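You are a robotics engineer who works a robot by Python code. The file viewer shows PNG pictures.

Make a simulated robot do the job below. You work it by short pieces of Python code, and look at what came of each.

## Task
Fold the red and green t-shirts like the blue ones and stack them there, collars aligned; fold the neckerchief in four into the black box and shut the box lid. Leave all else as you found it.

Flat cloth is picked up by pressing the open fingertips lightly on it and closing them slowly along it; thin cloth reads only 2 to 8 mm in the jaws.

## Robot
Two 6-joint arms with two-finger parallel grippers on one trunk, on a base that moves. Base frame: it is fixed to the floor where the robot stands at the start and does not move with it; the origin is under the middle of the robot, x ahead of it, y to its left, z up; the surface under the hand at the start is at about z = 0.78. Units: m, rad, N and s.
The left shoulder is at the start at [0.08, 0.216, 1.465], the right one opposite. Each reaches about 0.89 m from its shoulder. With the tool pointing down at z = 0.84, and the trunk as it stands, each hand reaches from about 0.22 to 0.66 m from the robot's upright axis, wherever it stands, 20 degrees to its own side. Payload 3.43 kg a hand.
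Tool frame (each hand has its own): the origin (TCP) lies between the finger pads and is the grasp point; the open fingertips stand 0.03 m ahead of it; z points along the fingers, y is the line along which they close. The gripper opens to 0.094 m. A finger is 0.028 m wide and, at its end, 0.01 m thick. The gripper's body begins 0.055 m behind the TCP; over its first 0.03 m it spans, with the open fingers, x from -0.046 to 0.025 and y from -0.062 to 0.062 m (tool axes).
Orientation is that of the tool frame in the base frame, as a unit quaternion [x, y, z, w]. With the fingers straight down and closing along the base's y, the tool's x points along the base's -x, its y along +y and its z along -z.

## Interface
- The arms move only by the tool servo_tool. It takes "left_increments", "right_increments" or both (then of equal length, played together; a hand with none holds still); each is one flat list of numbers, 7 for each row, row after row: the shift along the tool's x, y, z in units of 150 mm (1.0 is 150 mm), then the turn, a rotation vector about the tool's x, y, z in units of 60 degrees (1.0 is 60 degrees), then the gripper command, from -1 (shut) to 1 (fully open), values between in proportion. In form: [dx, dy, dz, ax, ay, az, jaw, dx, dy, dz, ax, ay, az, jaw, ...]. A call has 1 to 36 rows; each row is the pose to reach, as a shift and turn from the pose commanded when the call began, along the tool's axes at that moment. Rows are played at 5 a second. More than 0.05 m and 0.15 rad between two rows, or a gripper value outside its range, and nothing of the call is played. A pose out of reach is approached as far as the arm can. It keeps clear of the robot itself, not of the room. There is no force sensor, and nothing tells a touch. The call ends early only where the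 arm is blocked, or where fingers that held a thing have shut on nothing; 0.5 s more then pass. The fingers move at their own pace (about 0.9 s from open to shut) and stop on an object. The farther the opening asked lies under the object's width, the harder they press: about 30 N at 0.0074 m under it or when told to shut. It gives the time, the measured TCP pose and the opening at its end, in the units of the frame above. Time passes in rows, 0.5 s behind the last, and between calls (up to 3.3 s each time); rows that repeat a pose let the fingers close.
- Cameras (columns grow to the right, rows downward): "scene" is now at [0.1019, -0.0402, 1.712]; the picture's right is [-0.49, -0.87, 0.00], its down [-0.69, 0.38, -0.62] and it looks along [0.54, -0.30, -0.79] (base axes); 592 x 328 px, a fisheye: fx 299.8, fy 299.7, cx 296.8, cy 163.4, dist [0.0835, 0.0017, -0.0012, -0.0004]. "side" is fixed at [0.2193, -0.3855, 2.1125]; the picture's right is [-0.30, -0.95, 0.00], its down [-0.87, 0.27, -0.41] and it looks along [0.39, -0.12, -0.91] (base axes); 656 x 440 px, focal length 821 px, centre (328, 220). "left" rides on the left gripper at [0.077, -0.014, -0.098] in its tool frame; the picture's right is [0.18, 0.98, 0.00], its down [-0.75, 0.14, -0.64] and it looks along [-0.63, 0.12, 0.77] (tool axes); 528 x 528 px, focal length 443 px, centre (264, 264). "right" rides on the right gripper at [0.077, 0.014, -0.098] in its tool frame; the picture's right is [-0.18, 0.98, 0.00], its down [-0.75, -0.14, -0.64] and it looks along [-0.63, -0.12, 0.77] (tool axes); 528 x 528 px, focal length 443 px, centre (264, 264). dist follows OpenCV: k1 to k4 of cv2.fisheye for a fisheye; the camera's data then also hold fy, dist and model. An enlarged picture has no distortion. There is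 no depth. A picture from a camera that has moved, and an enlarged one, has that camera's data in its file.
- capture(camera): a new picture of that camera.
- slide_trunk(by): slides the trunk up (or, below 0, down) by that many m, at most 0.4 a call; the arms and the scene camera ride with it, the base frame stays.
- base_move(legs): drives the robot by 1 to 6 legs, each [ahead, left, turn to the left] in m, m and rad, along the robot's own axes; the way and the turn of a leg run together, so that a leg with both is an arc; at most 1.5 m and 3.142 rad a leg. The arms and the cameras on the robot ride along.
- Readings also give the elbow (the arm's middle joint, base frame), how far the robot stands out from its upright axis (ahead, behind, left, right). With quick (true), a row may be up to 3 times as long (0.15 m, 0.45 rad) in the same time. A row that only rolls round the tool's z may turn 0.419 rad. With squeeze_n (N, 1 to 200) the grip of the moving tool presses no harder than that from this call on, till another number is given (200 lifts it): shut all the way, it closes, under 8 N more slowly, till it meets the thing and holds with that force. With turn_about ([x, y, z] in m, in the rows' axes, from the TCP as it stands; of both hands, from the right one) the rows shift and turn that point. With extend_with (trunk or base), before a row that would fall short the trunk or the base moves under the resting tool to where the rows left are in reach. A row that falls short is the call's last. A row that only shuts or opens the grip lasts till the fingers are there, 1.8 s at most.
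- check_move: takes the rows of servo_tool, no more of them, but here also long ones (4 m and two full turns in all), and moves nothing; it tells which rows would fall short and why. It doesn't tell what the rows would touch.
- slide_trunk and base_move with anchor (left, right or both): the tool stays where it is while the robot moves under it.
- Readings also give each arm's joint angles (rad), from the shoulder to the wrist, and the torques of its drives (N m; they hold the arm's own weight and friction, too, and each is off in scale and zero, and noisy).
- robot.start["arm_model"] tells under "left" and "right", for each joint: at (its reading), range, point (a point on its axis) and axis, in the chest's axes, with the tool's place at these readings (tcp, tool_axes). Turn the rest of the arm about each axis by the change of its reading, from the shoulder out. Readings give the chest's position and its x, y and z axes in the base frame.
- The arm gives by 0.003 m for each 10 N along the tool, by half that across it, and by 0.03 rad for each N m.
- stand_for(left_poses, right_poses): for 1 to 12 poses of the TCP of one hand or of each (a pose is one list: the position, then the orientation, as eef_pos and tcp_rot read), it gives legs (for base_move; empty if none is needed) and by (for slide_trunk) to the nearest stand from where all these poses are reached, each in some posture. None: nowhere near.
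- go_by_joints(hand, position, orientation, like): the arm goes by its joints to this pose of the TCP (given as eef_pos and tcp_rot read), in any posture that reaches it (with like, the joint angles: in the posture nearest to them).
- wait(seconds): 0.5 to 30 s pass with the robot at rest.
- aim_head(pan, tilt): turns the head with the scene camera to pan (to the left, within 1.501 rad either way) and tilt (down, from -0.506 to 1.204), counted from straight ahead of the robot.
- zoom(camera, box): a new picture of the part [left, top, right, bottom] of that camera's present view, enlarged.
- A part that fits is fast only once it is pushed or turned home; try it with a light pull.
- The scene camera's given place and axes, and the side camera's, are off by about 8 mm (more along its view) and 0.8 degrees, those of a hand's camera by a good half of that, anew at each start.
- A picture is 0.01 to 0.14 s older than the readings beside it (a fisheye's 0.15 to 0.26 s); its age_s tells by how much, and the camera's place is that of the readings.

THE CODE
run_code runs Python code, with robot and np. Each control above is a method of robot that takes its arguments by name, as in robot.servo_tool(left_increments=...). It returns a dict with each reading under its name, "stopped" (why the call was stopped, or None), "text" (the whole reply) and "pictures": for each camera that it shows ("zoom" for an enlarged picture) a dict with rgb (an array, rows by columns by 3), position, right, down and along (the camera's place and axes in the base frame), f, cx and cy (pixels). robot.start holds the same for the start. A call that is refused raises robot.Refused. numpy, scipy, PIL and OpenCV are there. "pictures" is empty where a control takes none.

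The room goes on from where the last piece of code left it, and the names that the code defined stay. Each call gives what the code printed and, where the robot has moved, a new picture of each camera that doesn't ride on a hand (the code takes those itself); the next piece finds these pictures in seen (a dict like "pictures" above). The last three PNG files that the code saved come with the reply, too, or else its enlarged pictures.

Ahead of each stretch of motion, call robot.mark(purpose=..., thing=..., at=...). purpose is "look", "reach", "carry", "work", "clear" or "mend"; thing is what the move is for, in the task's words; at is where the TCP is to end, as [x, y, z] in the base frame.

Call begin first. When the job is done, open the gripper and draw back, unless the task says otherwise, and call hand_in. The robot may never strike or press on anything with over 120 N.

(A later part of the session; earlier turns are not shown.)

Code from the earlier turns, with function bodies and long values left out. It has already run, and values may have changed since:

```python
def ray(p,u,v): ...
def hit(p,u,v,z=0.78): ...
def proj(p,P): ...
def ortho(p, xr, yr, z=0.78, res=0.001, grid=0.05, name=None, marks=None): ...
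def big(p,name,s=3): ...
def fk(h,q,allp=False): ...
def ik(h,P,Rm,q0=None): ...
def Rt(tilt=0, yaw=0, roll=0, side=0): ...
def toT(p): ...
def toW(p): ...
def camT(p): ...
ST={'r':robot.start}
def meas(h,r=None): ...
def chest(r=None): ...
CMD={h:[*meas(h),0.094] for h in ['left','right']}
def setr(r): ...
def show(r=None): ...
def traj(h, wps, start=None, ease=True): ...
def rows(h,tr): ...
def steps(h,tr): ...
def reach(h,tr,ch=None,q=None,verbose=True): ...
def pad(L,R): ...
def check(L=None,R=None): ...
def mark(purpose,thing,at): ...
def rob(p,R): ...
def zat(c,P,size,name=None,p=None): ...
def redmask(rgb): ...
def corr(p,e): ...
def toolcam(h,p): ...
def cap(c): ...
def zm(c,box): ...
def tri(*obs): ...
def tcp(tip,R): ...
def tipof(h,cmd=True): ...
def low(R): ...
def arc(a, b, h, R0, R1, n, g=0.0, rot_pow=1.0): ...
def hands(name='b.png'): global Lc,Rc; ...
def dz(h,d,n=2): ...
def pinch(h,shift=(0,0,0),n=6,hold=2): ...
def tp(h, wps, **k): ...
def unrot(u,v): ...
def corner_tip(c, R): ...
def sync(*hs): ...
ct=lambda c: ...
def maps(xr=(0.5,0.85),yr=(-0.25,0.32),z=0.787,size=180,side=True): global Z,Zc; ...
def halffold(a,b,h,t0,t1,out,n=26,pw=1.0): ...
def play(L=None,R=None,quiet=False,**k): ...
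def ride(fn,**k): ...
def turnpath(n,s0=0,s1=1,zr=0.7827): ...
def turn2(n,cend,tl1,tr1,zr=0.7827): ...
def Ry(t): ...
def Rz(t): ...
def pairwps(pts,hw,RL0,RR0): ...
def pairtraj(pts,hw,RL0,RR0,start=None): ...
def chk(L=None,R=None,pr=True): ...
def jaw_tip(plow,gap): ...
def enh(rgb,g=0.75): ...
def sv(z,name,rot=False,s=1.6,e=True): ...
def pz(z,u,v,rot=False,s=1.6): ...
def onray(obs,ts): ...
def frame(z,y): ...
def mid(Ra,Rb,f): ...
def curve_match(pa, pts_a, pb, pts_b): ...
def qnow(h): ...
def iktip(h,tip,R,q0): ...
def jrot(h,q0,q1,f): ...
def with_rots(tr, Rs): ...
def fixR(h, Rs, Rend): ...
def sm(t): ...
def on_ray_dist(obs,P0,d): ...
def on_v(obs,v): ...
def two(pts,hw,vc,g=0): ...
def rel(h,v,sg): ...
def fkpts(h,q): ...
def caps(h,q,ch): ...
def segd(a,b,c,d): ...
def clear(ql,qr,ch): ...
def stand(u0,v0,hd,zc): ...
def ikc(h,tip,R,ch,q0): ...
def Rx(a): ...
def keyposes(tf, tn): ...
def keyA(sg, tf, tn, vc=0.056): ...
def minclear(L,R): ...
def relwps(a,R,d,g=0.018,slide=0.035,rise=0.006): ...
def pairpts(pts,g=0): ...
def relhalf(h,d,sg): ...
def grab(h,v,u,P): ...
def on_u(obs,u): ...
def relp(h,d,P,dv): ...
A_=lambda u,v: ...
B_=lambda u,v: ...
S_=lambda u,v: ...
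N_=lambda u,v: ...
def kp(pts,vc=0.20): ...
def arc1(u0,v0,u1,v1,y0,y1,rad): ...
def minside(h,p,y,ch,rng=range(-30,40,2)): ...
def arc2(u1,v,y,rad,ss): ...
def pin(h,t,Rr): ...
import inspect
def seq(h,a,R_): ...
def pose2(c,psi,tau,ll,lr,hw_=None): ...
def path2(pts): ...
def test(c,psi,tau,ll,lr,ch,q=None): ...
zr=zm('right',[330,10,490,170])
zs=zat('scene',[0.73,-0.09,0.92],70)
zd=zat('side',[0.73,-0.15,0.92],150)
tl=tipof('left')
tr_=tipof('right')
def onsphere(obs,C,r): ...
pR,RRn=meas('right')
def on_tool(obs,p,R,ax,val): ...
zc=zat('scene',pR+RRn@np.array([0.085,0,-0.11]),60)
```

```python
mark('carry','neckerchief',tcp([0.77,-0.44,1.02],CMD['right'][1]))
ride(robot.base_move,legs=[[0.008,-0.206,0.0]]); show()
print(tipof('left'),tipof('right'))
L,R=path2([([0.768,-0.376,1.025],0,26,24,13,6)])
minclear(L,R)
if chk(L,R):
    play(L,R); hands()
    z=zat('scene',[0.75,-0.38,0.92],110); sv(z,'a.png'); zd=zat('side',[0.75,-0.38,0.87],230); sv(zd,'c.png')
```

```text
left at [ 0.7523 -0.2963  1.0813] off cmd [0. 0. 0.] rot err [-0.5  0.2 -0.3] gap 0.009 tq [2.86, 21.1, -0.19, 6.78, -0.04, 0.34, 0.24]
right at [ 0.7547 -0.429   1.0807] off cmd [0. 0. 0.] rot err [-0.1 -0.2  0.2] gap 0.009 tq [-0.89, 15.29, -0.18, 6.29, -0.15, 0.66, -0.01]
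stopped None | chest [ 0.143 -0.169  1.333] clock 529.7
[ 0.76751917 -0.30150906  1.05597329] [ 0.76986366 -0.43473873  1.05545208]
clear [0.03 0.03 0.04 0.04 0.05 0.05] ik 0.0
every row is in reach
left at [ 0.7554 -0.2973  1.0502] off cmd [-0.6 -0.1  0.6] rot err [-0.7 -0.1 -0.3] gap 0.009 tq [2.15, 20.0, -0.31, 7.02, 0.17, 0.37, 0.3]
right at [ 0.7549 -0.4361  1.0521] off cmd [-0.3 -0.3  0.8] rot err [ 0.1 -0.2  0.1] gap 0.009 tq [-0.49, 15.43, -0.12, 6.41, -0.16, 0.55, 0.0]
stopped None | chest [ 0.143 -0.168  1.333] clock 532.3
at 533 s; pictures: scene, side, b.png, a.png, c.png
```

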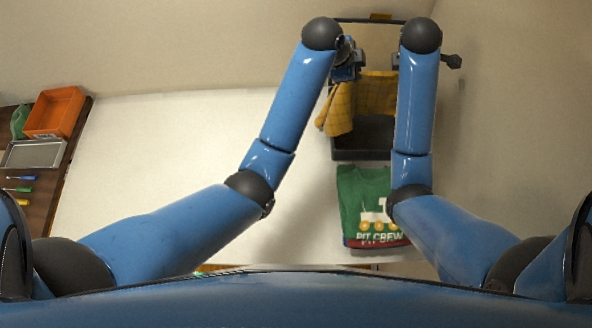

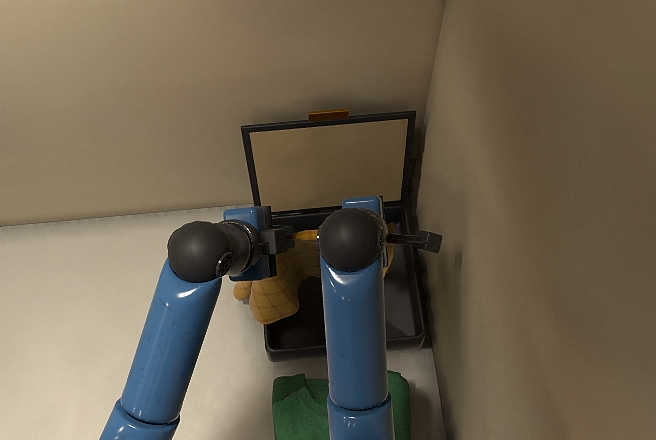

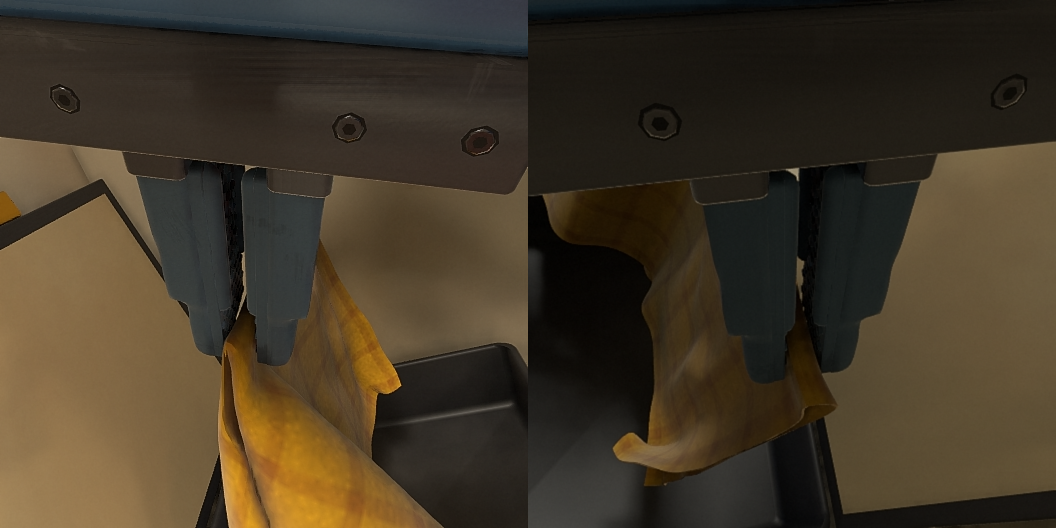

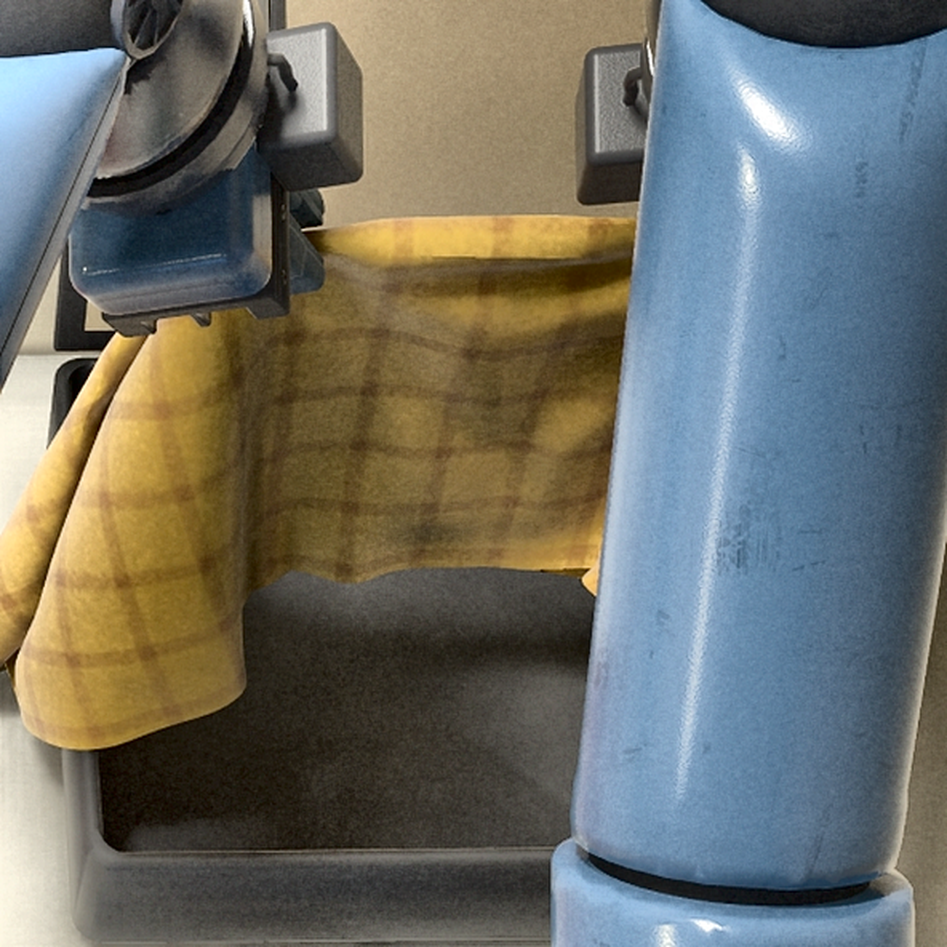

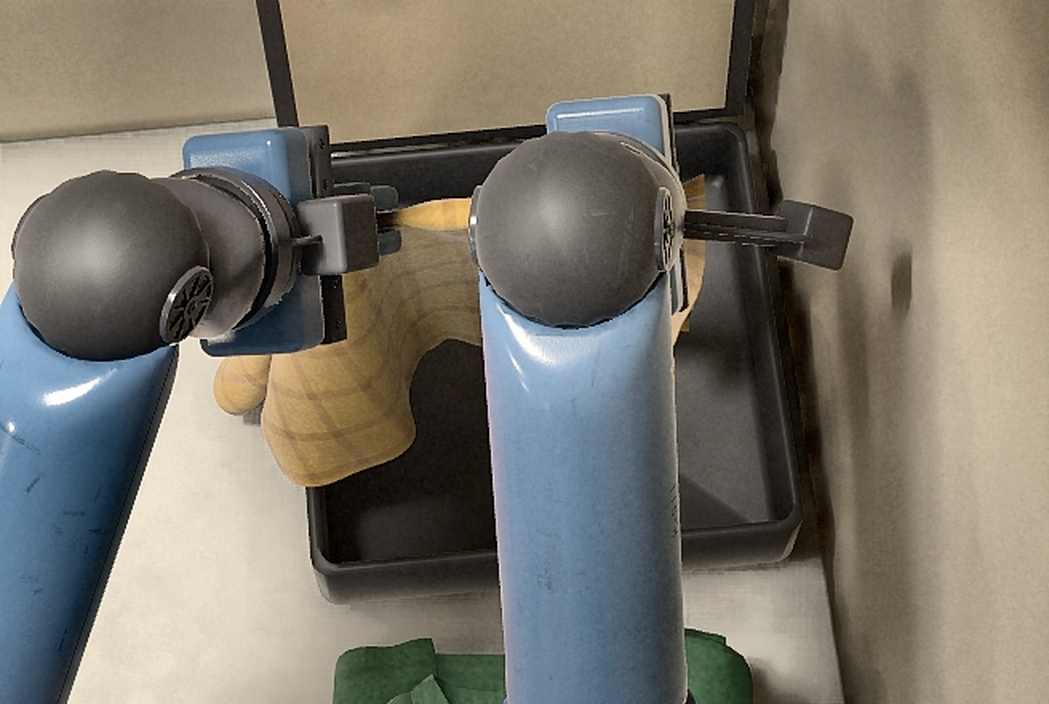

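```python
zr=zm('right',[200,20,440,260]); sv(zr,'a.png',True,1.8)
zr2=zm('right',[360,220,528,388]); sv(zr2,'b.png',True,1.8)
zs=zat('scene',[0.72,-0.28,0.90],70); sv(zs,'c.png')
```

```text
at 533 s; pictures: a.png, b.png, c.png
```

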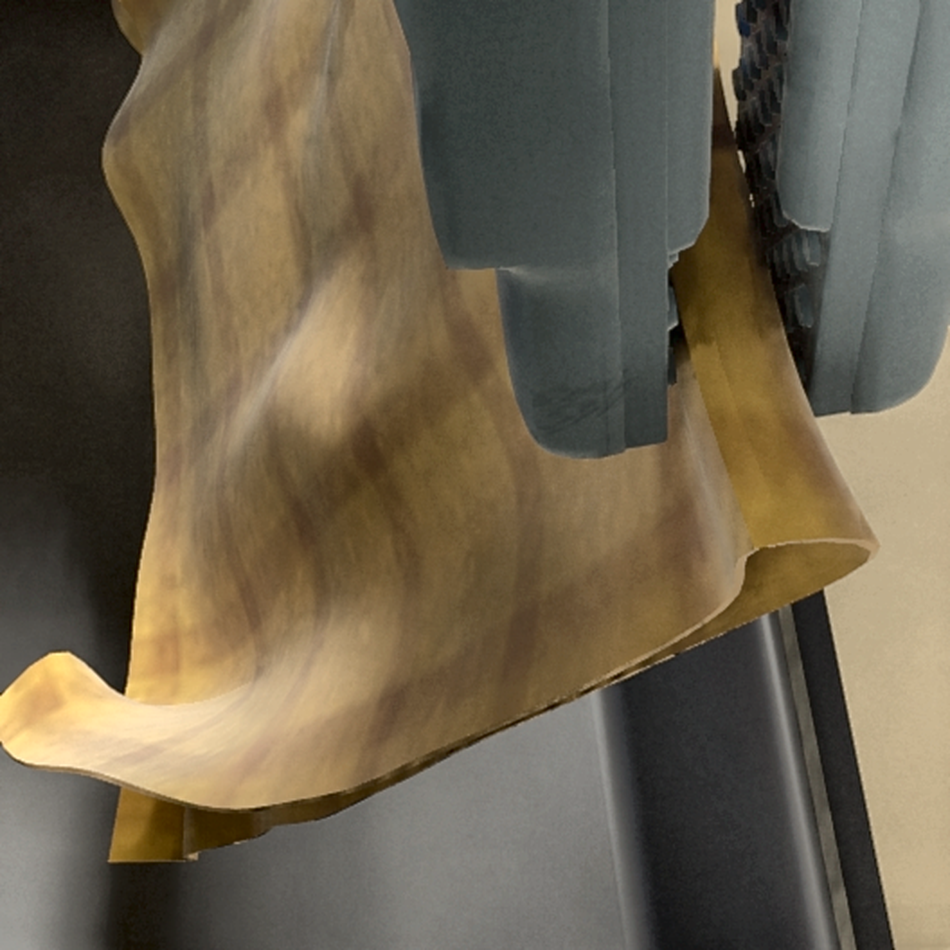

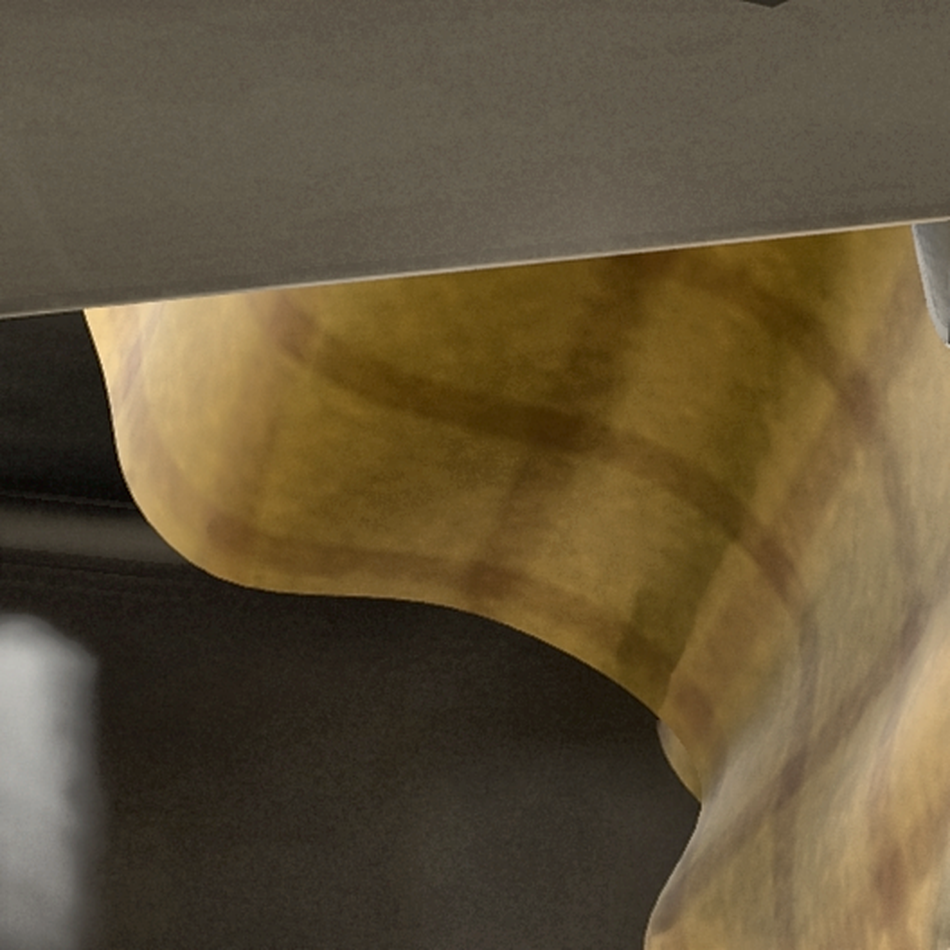

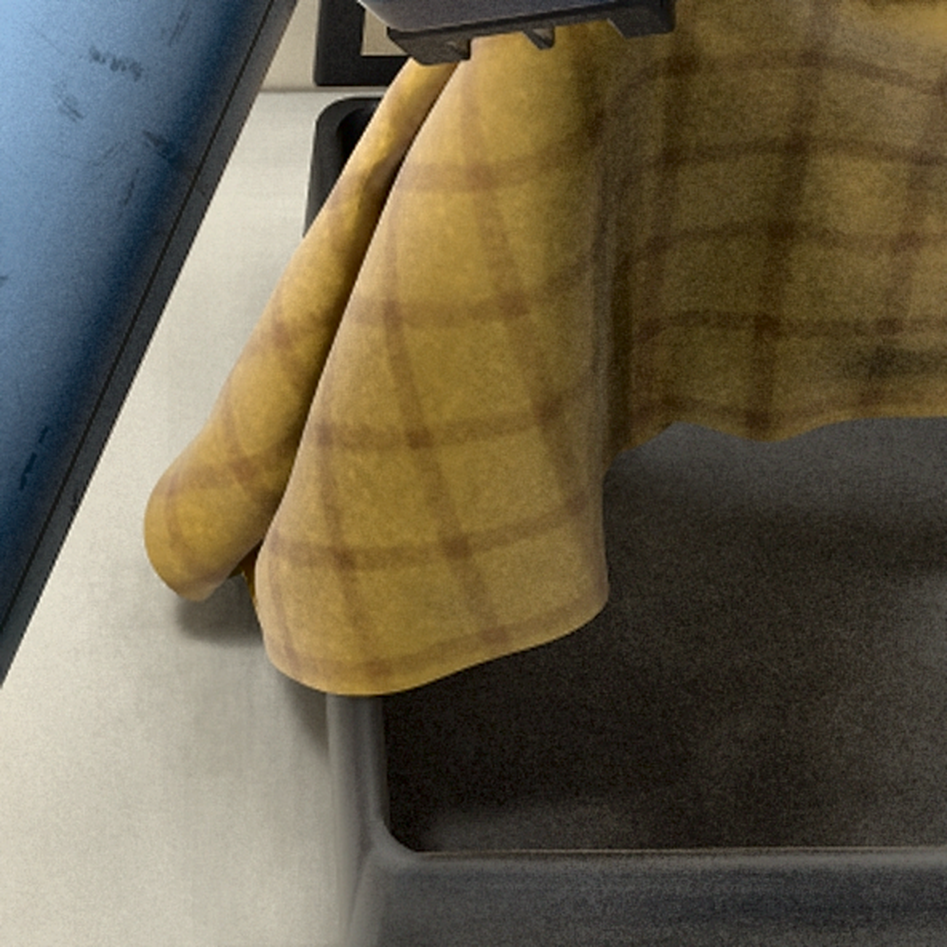

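```python
ch2=stand(0.125,0.05,0,1.333); q=None
for c,psi,tau,ll,lr in [([0.75,-0.158,1.05],0,30,20,12),([0.69,-0.08,1.055],25,32,18,10),([0.63,0.0,1.045],55,30,18,8),([0.61,0.03,1.0],72,20,22,8),([0.62,0.05,0.95],82,10,24,7),([0.63,0.13,0.865],88,3,25,7),([0.635,0.21,0.80],90,0,25,7)]:
    q=test(c,psi,tau,ll,lr,ch2,q)
print()
# later: full hang and laying, hands 0.33 apart
for u0,zc_ in [(0.125,1.333),(0.125,1.45),(0.03,1.333),(0.03,1.40)]:
    ch3=stand(u0,0.1,0,zc_); print(u0,zc_)
    for u,z in [(0.53,1.14),(0.62,1.05),(0.715,0.955),(0.55,0.80)]:
        o=[]
        for h,v,y in (('left',0.365,-90),('right',0.035,90)):
            ok=[t for t in range(-20,91,5) if ikc(h,np.array([u,v,z]),Ry(t)@Rt(0,y),ch3,qnow(h))[1]<5e-4]
            o.append((min(ok),max(ok)) if ok else None)
        print('  ',u,z,o)
```

```text
[ 0.75  -0.158  1.05 ] 0 30 | [-0.57  0.65  0.    1.62  0.04 -1.65 -1.08] 0.0 | [ 0.02  0.48  0.    1.97 -0.21 -1.91 -1.66] 0.0 clear 0.044
[ 0.69  -0.08   1.055] 25 32 | [-0.61  0.34  0.    2.13 -0.13 -1.73 -0.67] 0.0 | [-0.16  0.36  0.    2.14 -0.27 -1.89 -1.96] 0.0 clear 0.037
[0.63  0.    1.045] 55 30 | [-0.73  0.07  0.    2.44 -0.34 -1.76 -0.13] 0.0 | [-0.41  0.32  0.    2.17 -0.33 -1.91 -2.31] 0.0 clear 0.0
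[0.61 0.03 1.  ] 72 20 | [-0.78 -0.04  0.    2.43 -0.39 -1.75  0.25] 0.0 | [-0.47  0.35  0.    2.03 -0.27 -1.95 -2.5 ] 0.0 clear -0.016
[0.62 0.05 0.95] 82 10 | [-0.72 -0.03  0.    2.3  -0.34 -1.76  0.43] 0.0 | [-0.47  0.43  0.    1.77 -0.16 -1.93 -2.61] 0.0 clear -0.013
[0.63  0.13  0.865] 88 3 | [-0.48 -0.16  0.    2.18 -0.21 -1.57  0.4 ] 0.0 | [-0.58  0.56  0.    1.29 -0.1  -1.7  -2.55] 0.0 clear 0.01
[0.635 0.21  0.8  ] 90 0 | [-0.21 -0.23  0.    2.05 -0.09 -1.39  0.21] 0.0 | [-0.68  0.82  0.    0.61 -0.08 -1.34 -2.45] 0.0 clear 0.039

0.125 1.333
   0.53 1.14 [None, None]
   0.62 1.05 [(40, 90), (40, 90)]
   0.715 0.955 [(15, 90), (15, 90)]
   0.55 0.8 [(-5, 90), (-5, 90)]
0.125 1.45
   0.53 1.14 [(80, 85), (65, 90)]
   0.62 1.05 [(20, 90), (20, 90)]
   0.715 0.955 [(-20, 90), (-20, 90)]
   0.55 0.8 [(-20, 90), (-20, 90)]
0.03 1.333
   0.53 1.14 [None, (55, 90)]
   0.62 1.05 [(35, 90), (30, 90)]
   0.715 0.955 [(-10, 90), (-10, 90)]
   0.55 0.8 [(-15, 90), (-20, 90)]
0.03 1.4
   0.53 1.14 [(45, 90), (45, 90)]
   0.62 1.05 [(20, 90), (20, 90)]
   0.715 0.955 [(-10, 90), (-5, 90)]
   0.55 0.8 [(-20, 90), (-20, 90)]
at 533 s; pictures: none, as the robot has not moved
```

```python
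mark('mend','neckerchief',tcp([0.665,0.22,0.80],Rt(-7,180)))
ride(robot.base_move,legs=[[-0.038,0.20,0.0]]); show()
print(tipof('left'),tipof('right'))
pts=[([0.675,-0.07,1.055],24,32,21,11,4),([0.615,0.03,1.045],52,30,22,9,5),([0.59,0.075,1.0],70,20,26,8,3),([0.59,0.09,0.945],80,11,28,7,3),([0.597,0.145,0.87],87,4,27,7,4),([0.602,0.225,0.80],90,0,25,7,5)]
L,R=path2(pts); minclear(L,R)
if chk(L,R):
    play(L,R); hands(); maps((0.36,0.78),(-0.08,0.42),0.783,190,side=False)
```

```text
left at [ 0.7173 -0.0959  1.0508] off cmd [0. 0. 0.] rot err [-0.7  0.  -0.3] gap 0.009 tq [2.63, 19.86, 0.07, 7.05, 0.31, 0.57, 0.16]
right at [ 0.7168 -0.2341  1.0527] off cmd [0. 0. 0.] rot err [-0.  -0.2  0. ] gap 0.009 tq [-0.56, 15.47, -0.1, 6.56, -0.23, 0.62, -0.02]
stopped None | chest [0.105 0.034 1.333] clock 534.8
[ 0.72931673 -0.10814928  1.02619236] [ 0.72967449 -0.24090903  1.02644099]
clear [0.05 0.05 0.04 0.04 0.04 0.04 0.03 0.02 0.02 0.01 0.01 0.01 0.01 0.01
 0.01 0.02 0.02 0.02 0.03 0.03 0.03 0.04 0.05 0.05] ik 0.0076
left hand would fall short: row 11 (row 11: joint 3 at its end (1 is at the shoulder); short by 0.012 m and 0.052 rad; another posture of the arm reaches the last pose; with extend_with the robot looks for a place from which the rows are in reach)
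at 535 s; pictures: scene, side
```

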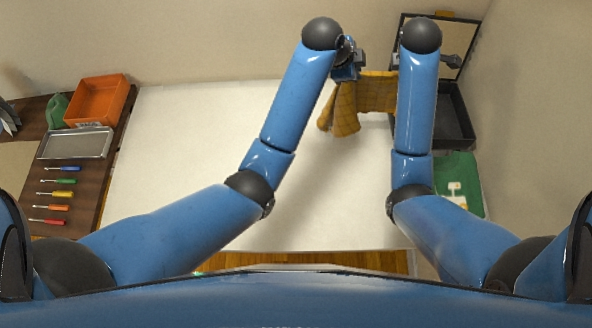

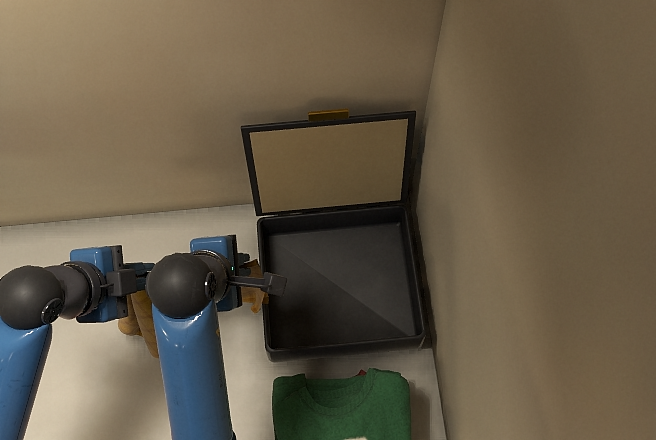

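```python
pts=[([0.685,-0.07,1.05],24,31,21,11,4),([0.64,0.025,1.035],52,27,22,9,5),([0.62,0.075,0.995],70,18,26,8,3),([0.613,0.09,0.945],80,10,28,7,3),([0.608,0.145,0.87],87,4,27,7,4),([0.605,0.225,0.80],90,0,25,7,5)]
L,R=path2(pts); minclear(L,R)
if chk(L,R):
    play(L,R); hands(); maps((0.36,0.78),(-0.08,0.42),0.783,190,side=False)
```

```text
clear [0.05 0.05 0.04 0.04 0.04 0.04 0.03 0.03 0.02 0.02 0.01 0.01 0.01 0.01
 0.01 0.02 0.02 0.02 0.02 0.03 0.03 0.04 0.05 0.05] ik 0.0
every row is in reach
left at [0.5277 0.2231 0.8227] off cmd [ 2.  -1.9 -4.5] rot err [-0.8 -0.2 -0.3] gap 0.0092 tq [2.96, 3.65, 0.05, 7.55, 0.02, 0.35, 0.27]
right at [0.6685 0.2236 0.8301] off cmd [ 0.6 -1.4  0.3] rot err [ 0.2 -0.2 -0.1] gap 0.0095 tq [-0.69, 21.23, -0.16, 7.28, -0.11, 0.09, 0.05]
stopped None | chest [0.105 0.032 1.333] clock 543.6
at 544 s; pictures: scene, side, b.png, a.png
```

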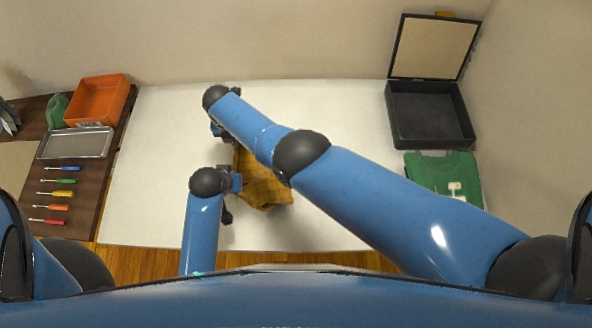

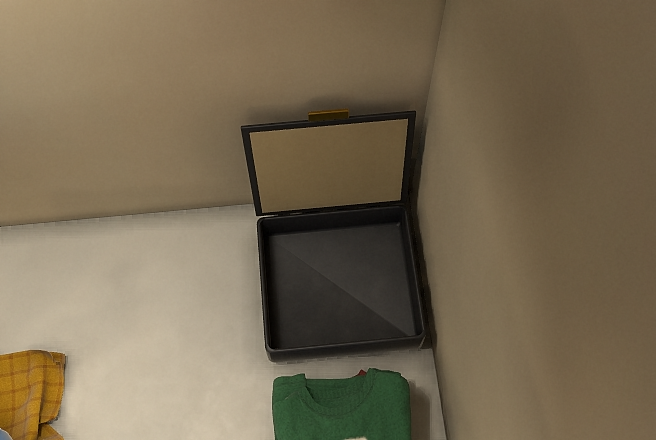

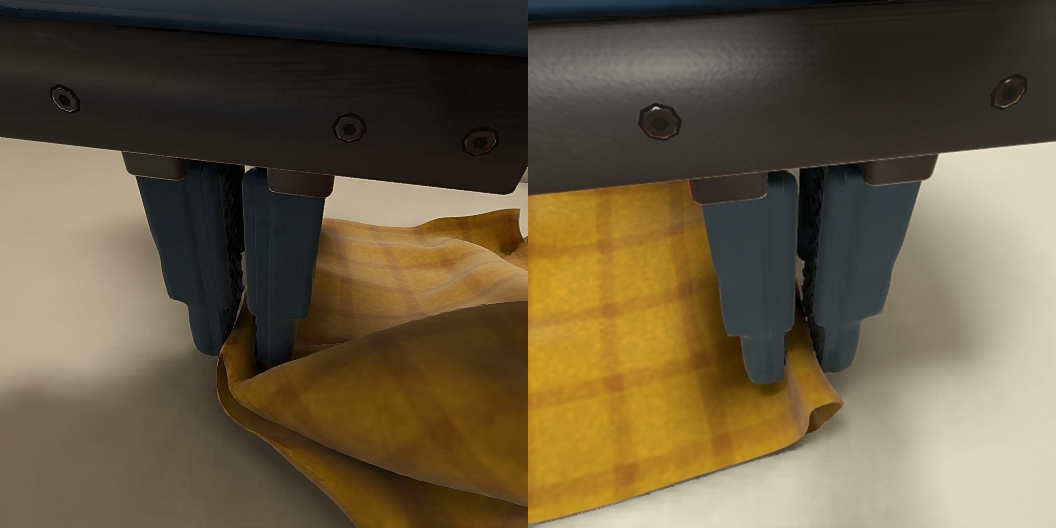

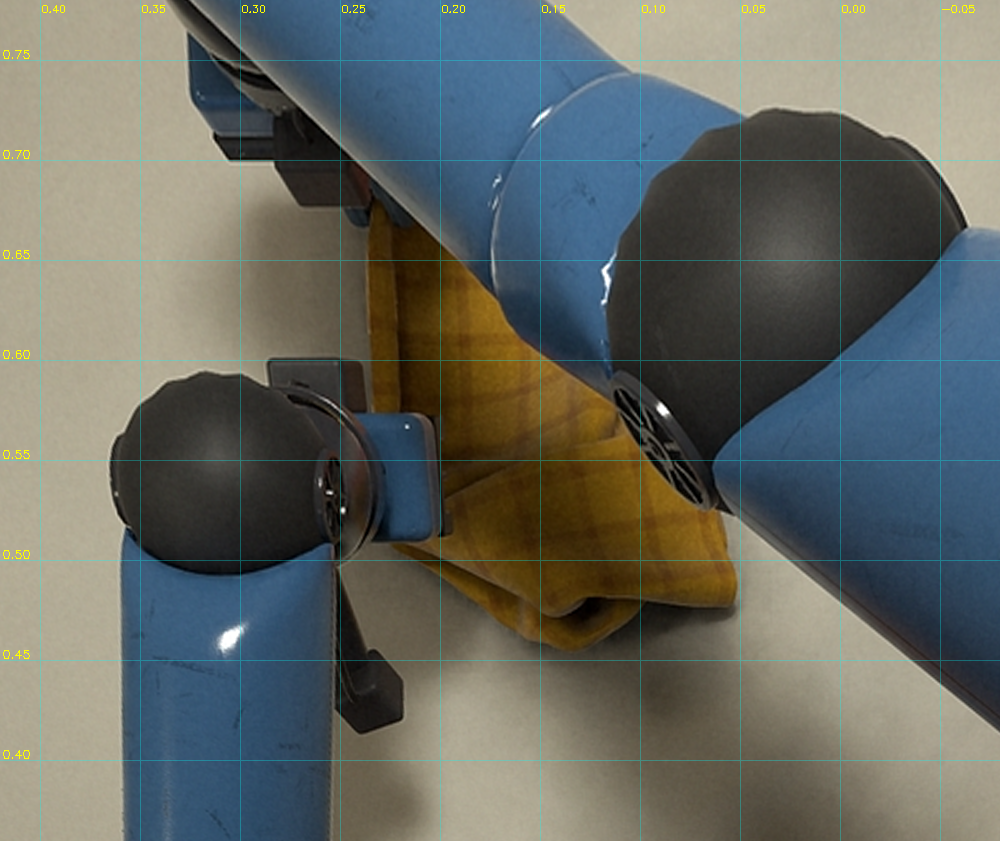

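```python
Zc=zm('side',[0,325,110,435]); sv(Zc,'c.png',False,1.6)
zl=zm('left',[0,220,130,350]); sv(zl,'a.png',True,1.8)
ortho(Zc,(0.55,0.75),(0.0,0.2),z=0.786,res=0.00025,name='b.png')
```

```text
at 544 s; pictures: c.png, a.png, b.png
```

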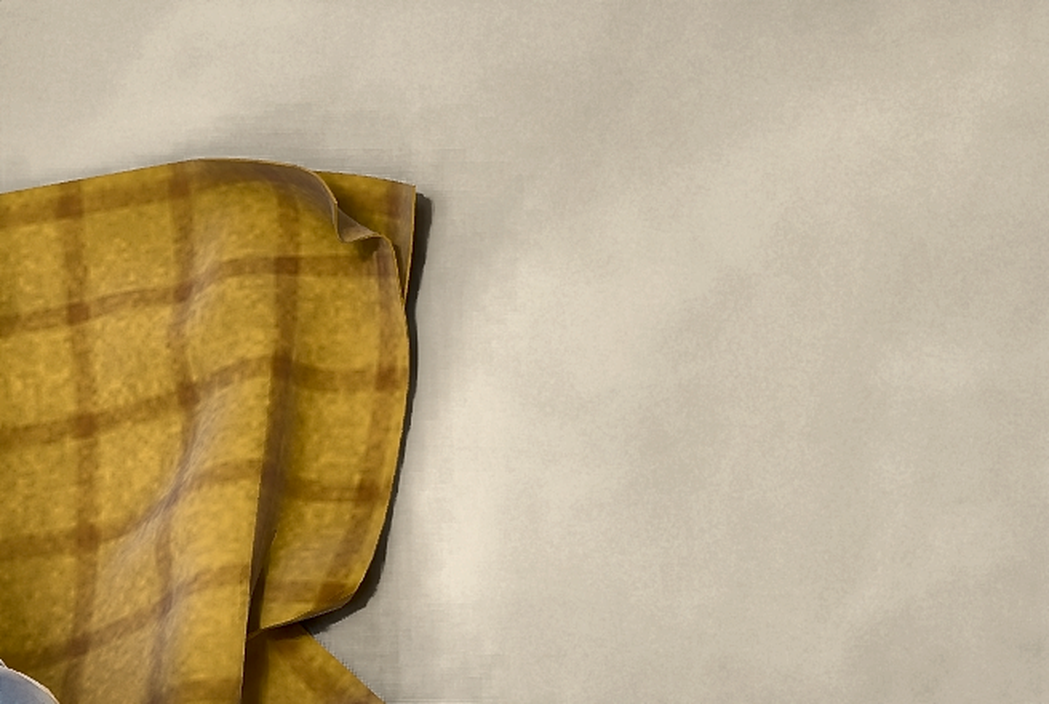

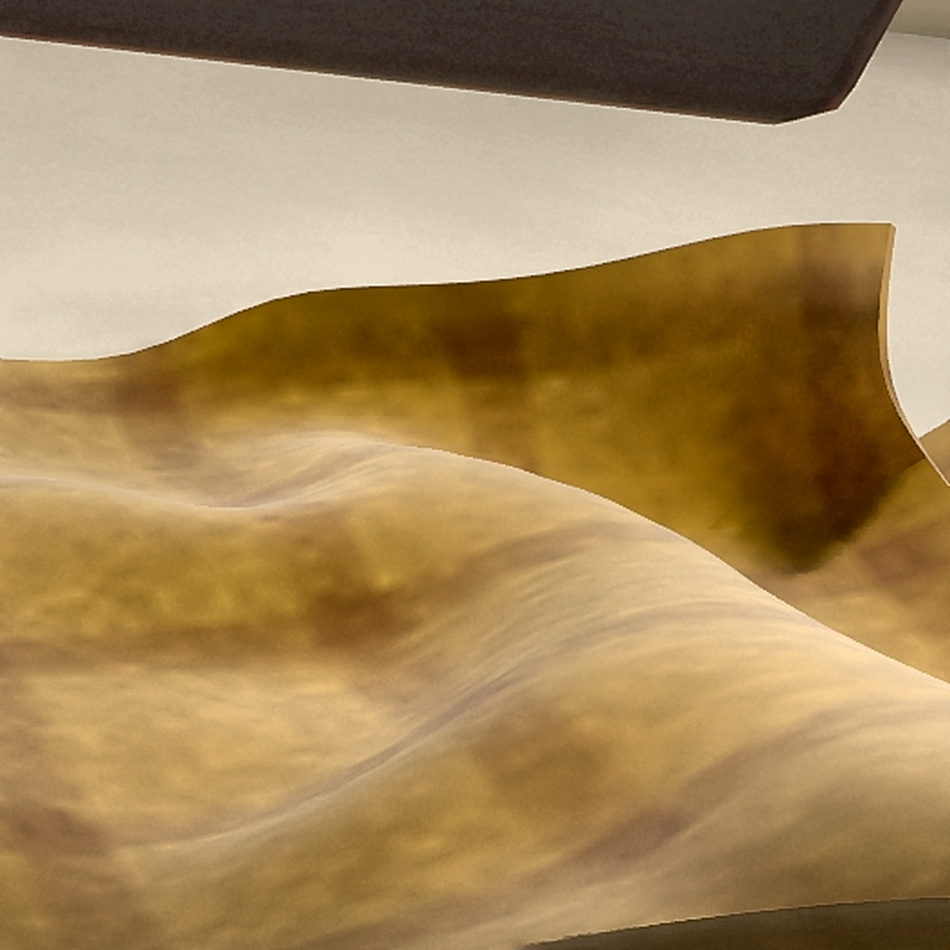

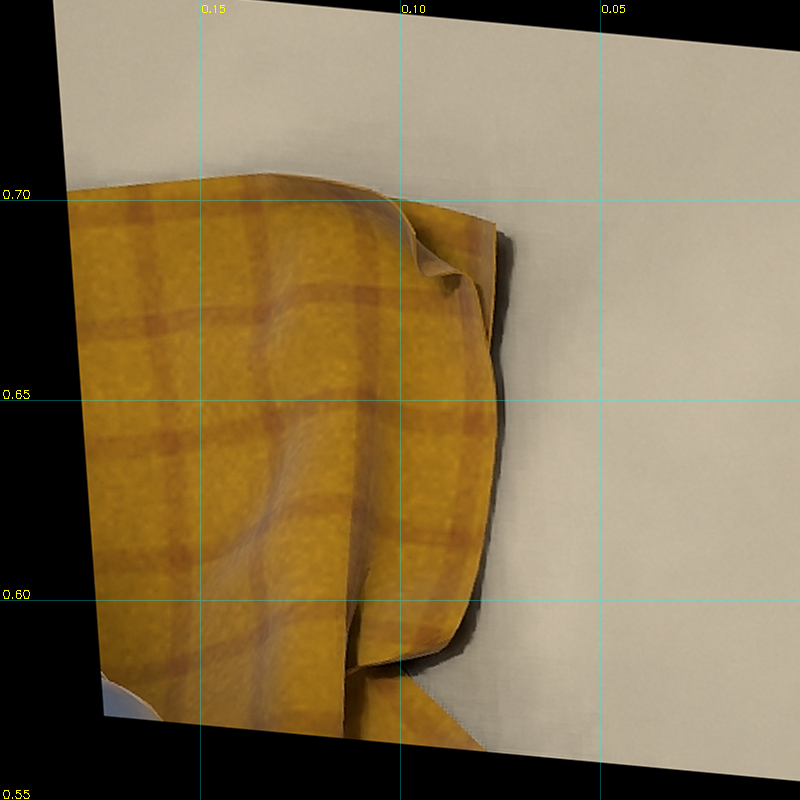

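```python
for a_,b_ in [(338,205),(345,238),(325,180)]: print('A',tri(pz(zl,891,224,True,1.8),pz(Zc,a_,b_)))
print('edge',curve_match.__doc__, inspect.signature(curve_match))
aL=tipof('left'); aR=tipof('right'); RL0=CMD['left'][1].copy(); RR0=CMD['right'][1].copy()
RA=Rt(0,90); RB=Rt(0,90)
ch=chest()
print(ikc('left',np.array([0.68,0.10,0.797]),RA,ch,np.array([-0.5,0.3,0,1.3,0,-1.6,2.0])),ikc('right',np.array([0.68,0.09,0.783]),Ry(-8)@RB,ch,qnow('right')))
R=tp('right',[(aR,RR0,0.024,2),(aR+[0,0,0.012],RR0,0.028,2),(aR+[0,-0.02,0.06],Rt(-7,175),0.03,3),(np.array([0.67,0.04,0.89]),Ry(12)@Rt(0,135),0.036,5),(np.array([0.675,-0.14,0.88]),Ry(8)@Rt(0,95),0.04,5)])
L=tp('left',[(aL,RL0,0.024,2),(aL+[-0.003,0,0.014],RL0,0.028,2),(aL+[-0.012,0.01,0.07],Rt(25,5),0.03,3),(np.array([0.58,0.21,0.89]),Ry(18)@Rt(0,45),0.036,5),(np.array([0.68,0.105,0.855]),Ry(3)@RA,0.04,6)])
minclear(L,R); chk(L,R)
```

```text
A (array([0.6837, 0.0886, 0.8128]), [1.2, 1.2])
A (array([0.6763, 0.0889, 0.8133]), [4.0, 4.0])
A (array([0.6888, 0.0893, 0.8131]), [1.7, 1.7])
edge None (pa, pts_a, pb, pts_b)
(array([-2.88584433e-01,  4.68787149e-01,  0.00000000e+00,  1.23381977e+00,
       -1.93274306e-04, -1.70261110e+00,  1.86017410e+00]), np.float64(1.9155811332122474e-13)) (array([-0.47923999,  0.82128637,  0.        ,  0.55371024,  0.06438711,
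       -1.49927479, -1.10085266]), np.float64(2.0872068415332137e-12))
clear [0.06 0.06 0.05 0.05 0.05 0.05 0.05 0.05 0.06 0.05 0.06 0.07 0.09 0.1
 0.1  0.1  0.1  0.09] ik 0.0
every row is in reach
at 544 s; pictures: scene, side
```

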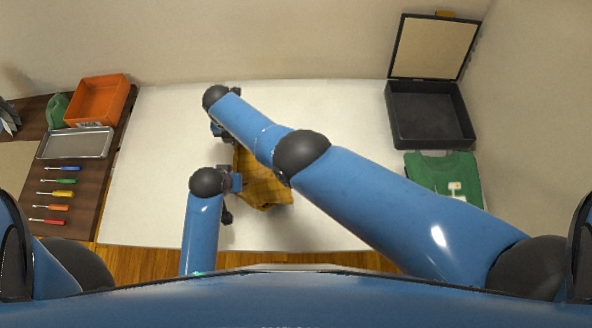

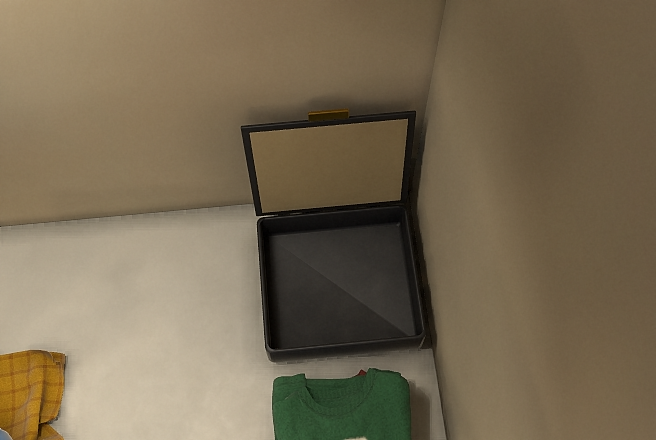

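```python
mark('mend','neckerchief',L[-1][0])
play(L,R); hands(); maps((0.40,0.78),(-0.04,0.34),0.783,170,side=False); sv(Lc,'c.png',True,2.0)
```

```text
left at [0.6795 0.1028 0.8819] off cmd [ 1.1 -2.2 -3.1] rot err [-0.7 -0.  -0.5] gap 0.0413 tq [2.73, 17.16, -0.36, 7.24, 0.09, -0.14, 0.15]
right at [ 0.6717 -0.1403  0.9096] off cmd [ 0.9 -0.3 -0.1] rot err [ 0.1 -0.  -0.2] gap 0.0385 tq [-0.72, 14.53, -0.14, 7.12, -0.03, 0.08, 0.06]
stopped None | chest [0.105 0.031 1.333] clock 550.2
at 550 s; pictures: scene, side, b.png, a.png, c.png
```

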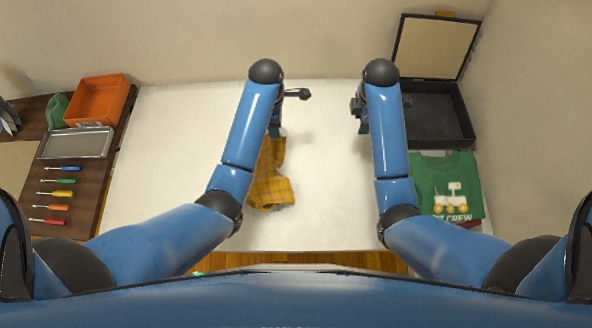

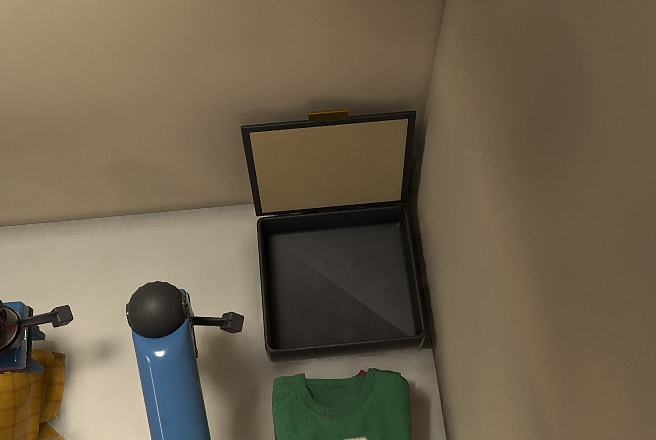

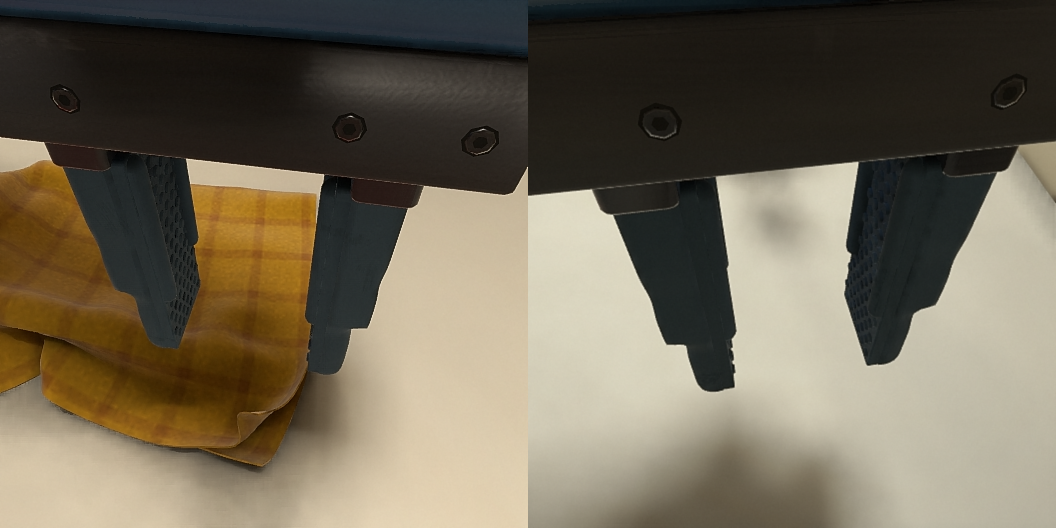

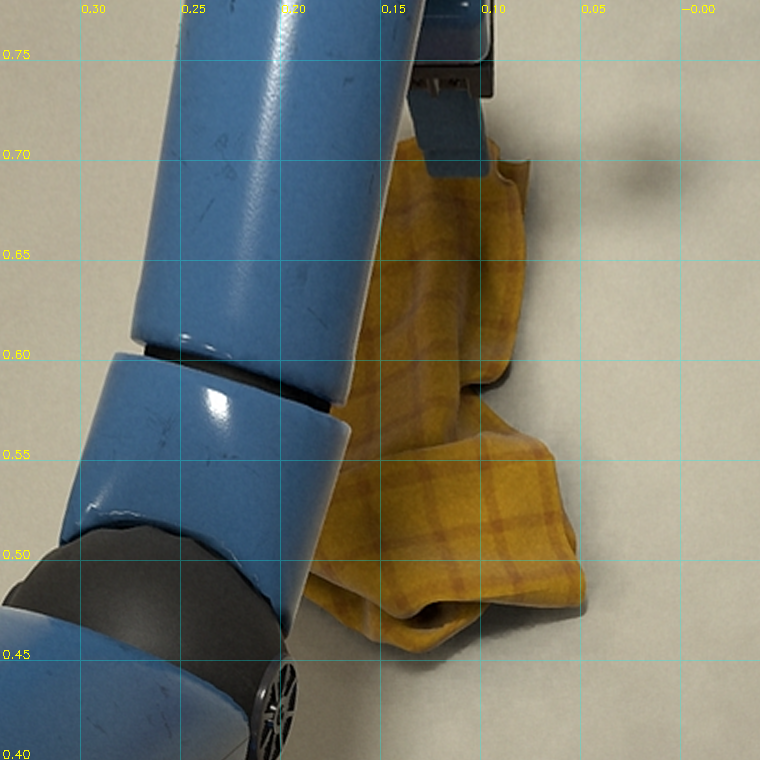

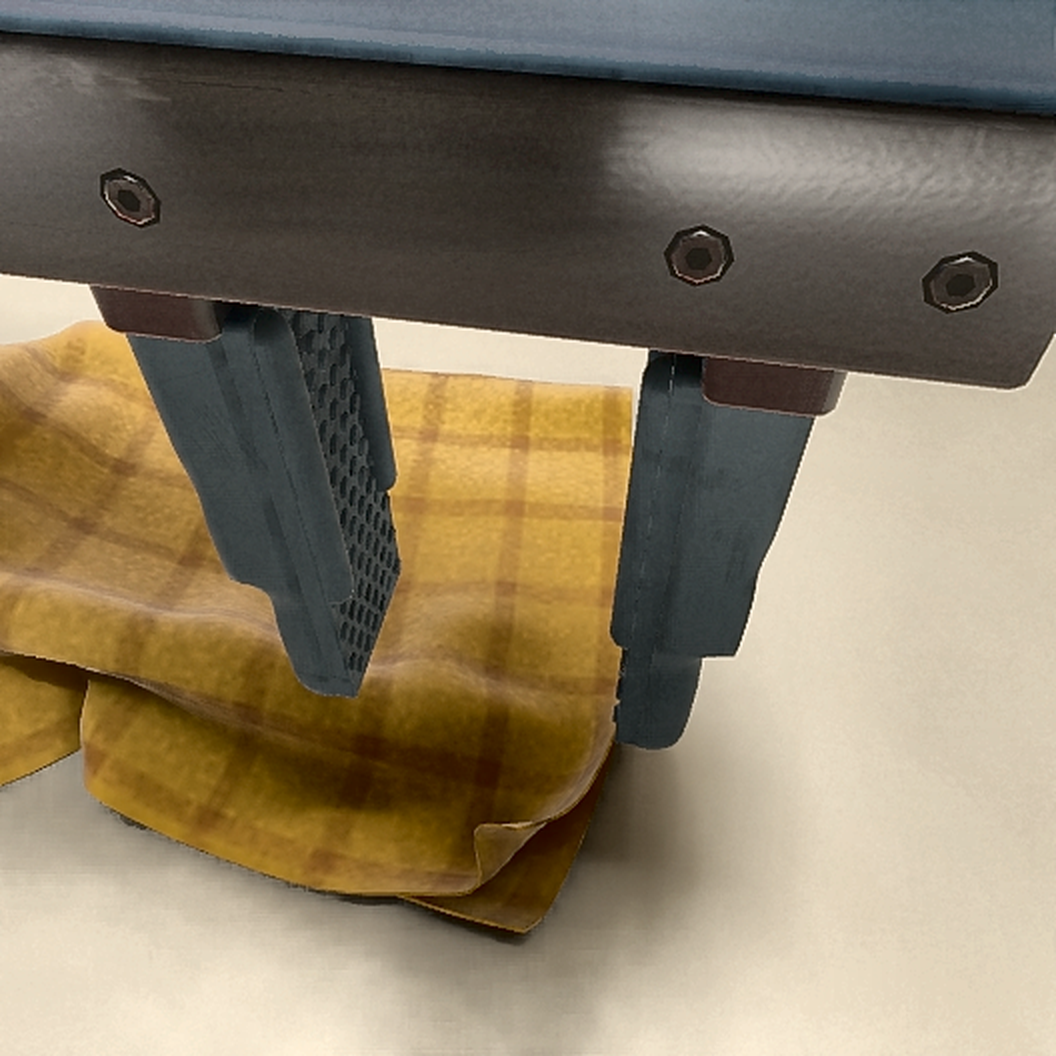

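```python
print(tri(pz(zl,891,224,True,1.8),pz(Lc,478,824,True,2.0)),tri(pz(Zc,415,186),pz(Lc,526,932,True,2.0)))
sync()
a=np.array([0.688,0.100,0.7945]); RA=Rt(0,90)
L=tp('left',[(a+[0,0,0.02],RA,0.04,3),(a,RA,0.036,3),(a,RA,0.0,4),(a,RA,0,2),(a+[0,0.012,0.035],RA,0,3)])
if chk(L):
    play(L); hands(); sv(Lc,'c.png',True,2.0)
```

```text
(array([0.682 , 0.0888, 0.8132]), [1.7, 1.7]) (array([0.694 , 0.0763, 0.7865]), [0.0, 0.0])
every row is in reach
left at [0.6884 0.1114 0.8591] off cmd [ 0.4 -0.6 -0.4] rot err [-0.5  0.3 -0.5] gap 0.002 tq [2.67, 18.58, -0.31, 7.33, 0.03, -0.24, 0.21]
right at [ 0.672  -0.1403  0.9092] off cmd [ 0.3 -0.  -0.4] rot err [ 0.1 -0.  -0.2] gap 0.0385 tq [-0.65, 14.33, -0.15, 7.54, 0.06, 0.14, 0.01]
stopped None | chest [0.105 0.032 1.333] clock 564.4
at 564 s; pictures: scene, side, b.png, c.png
```

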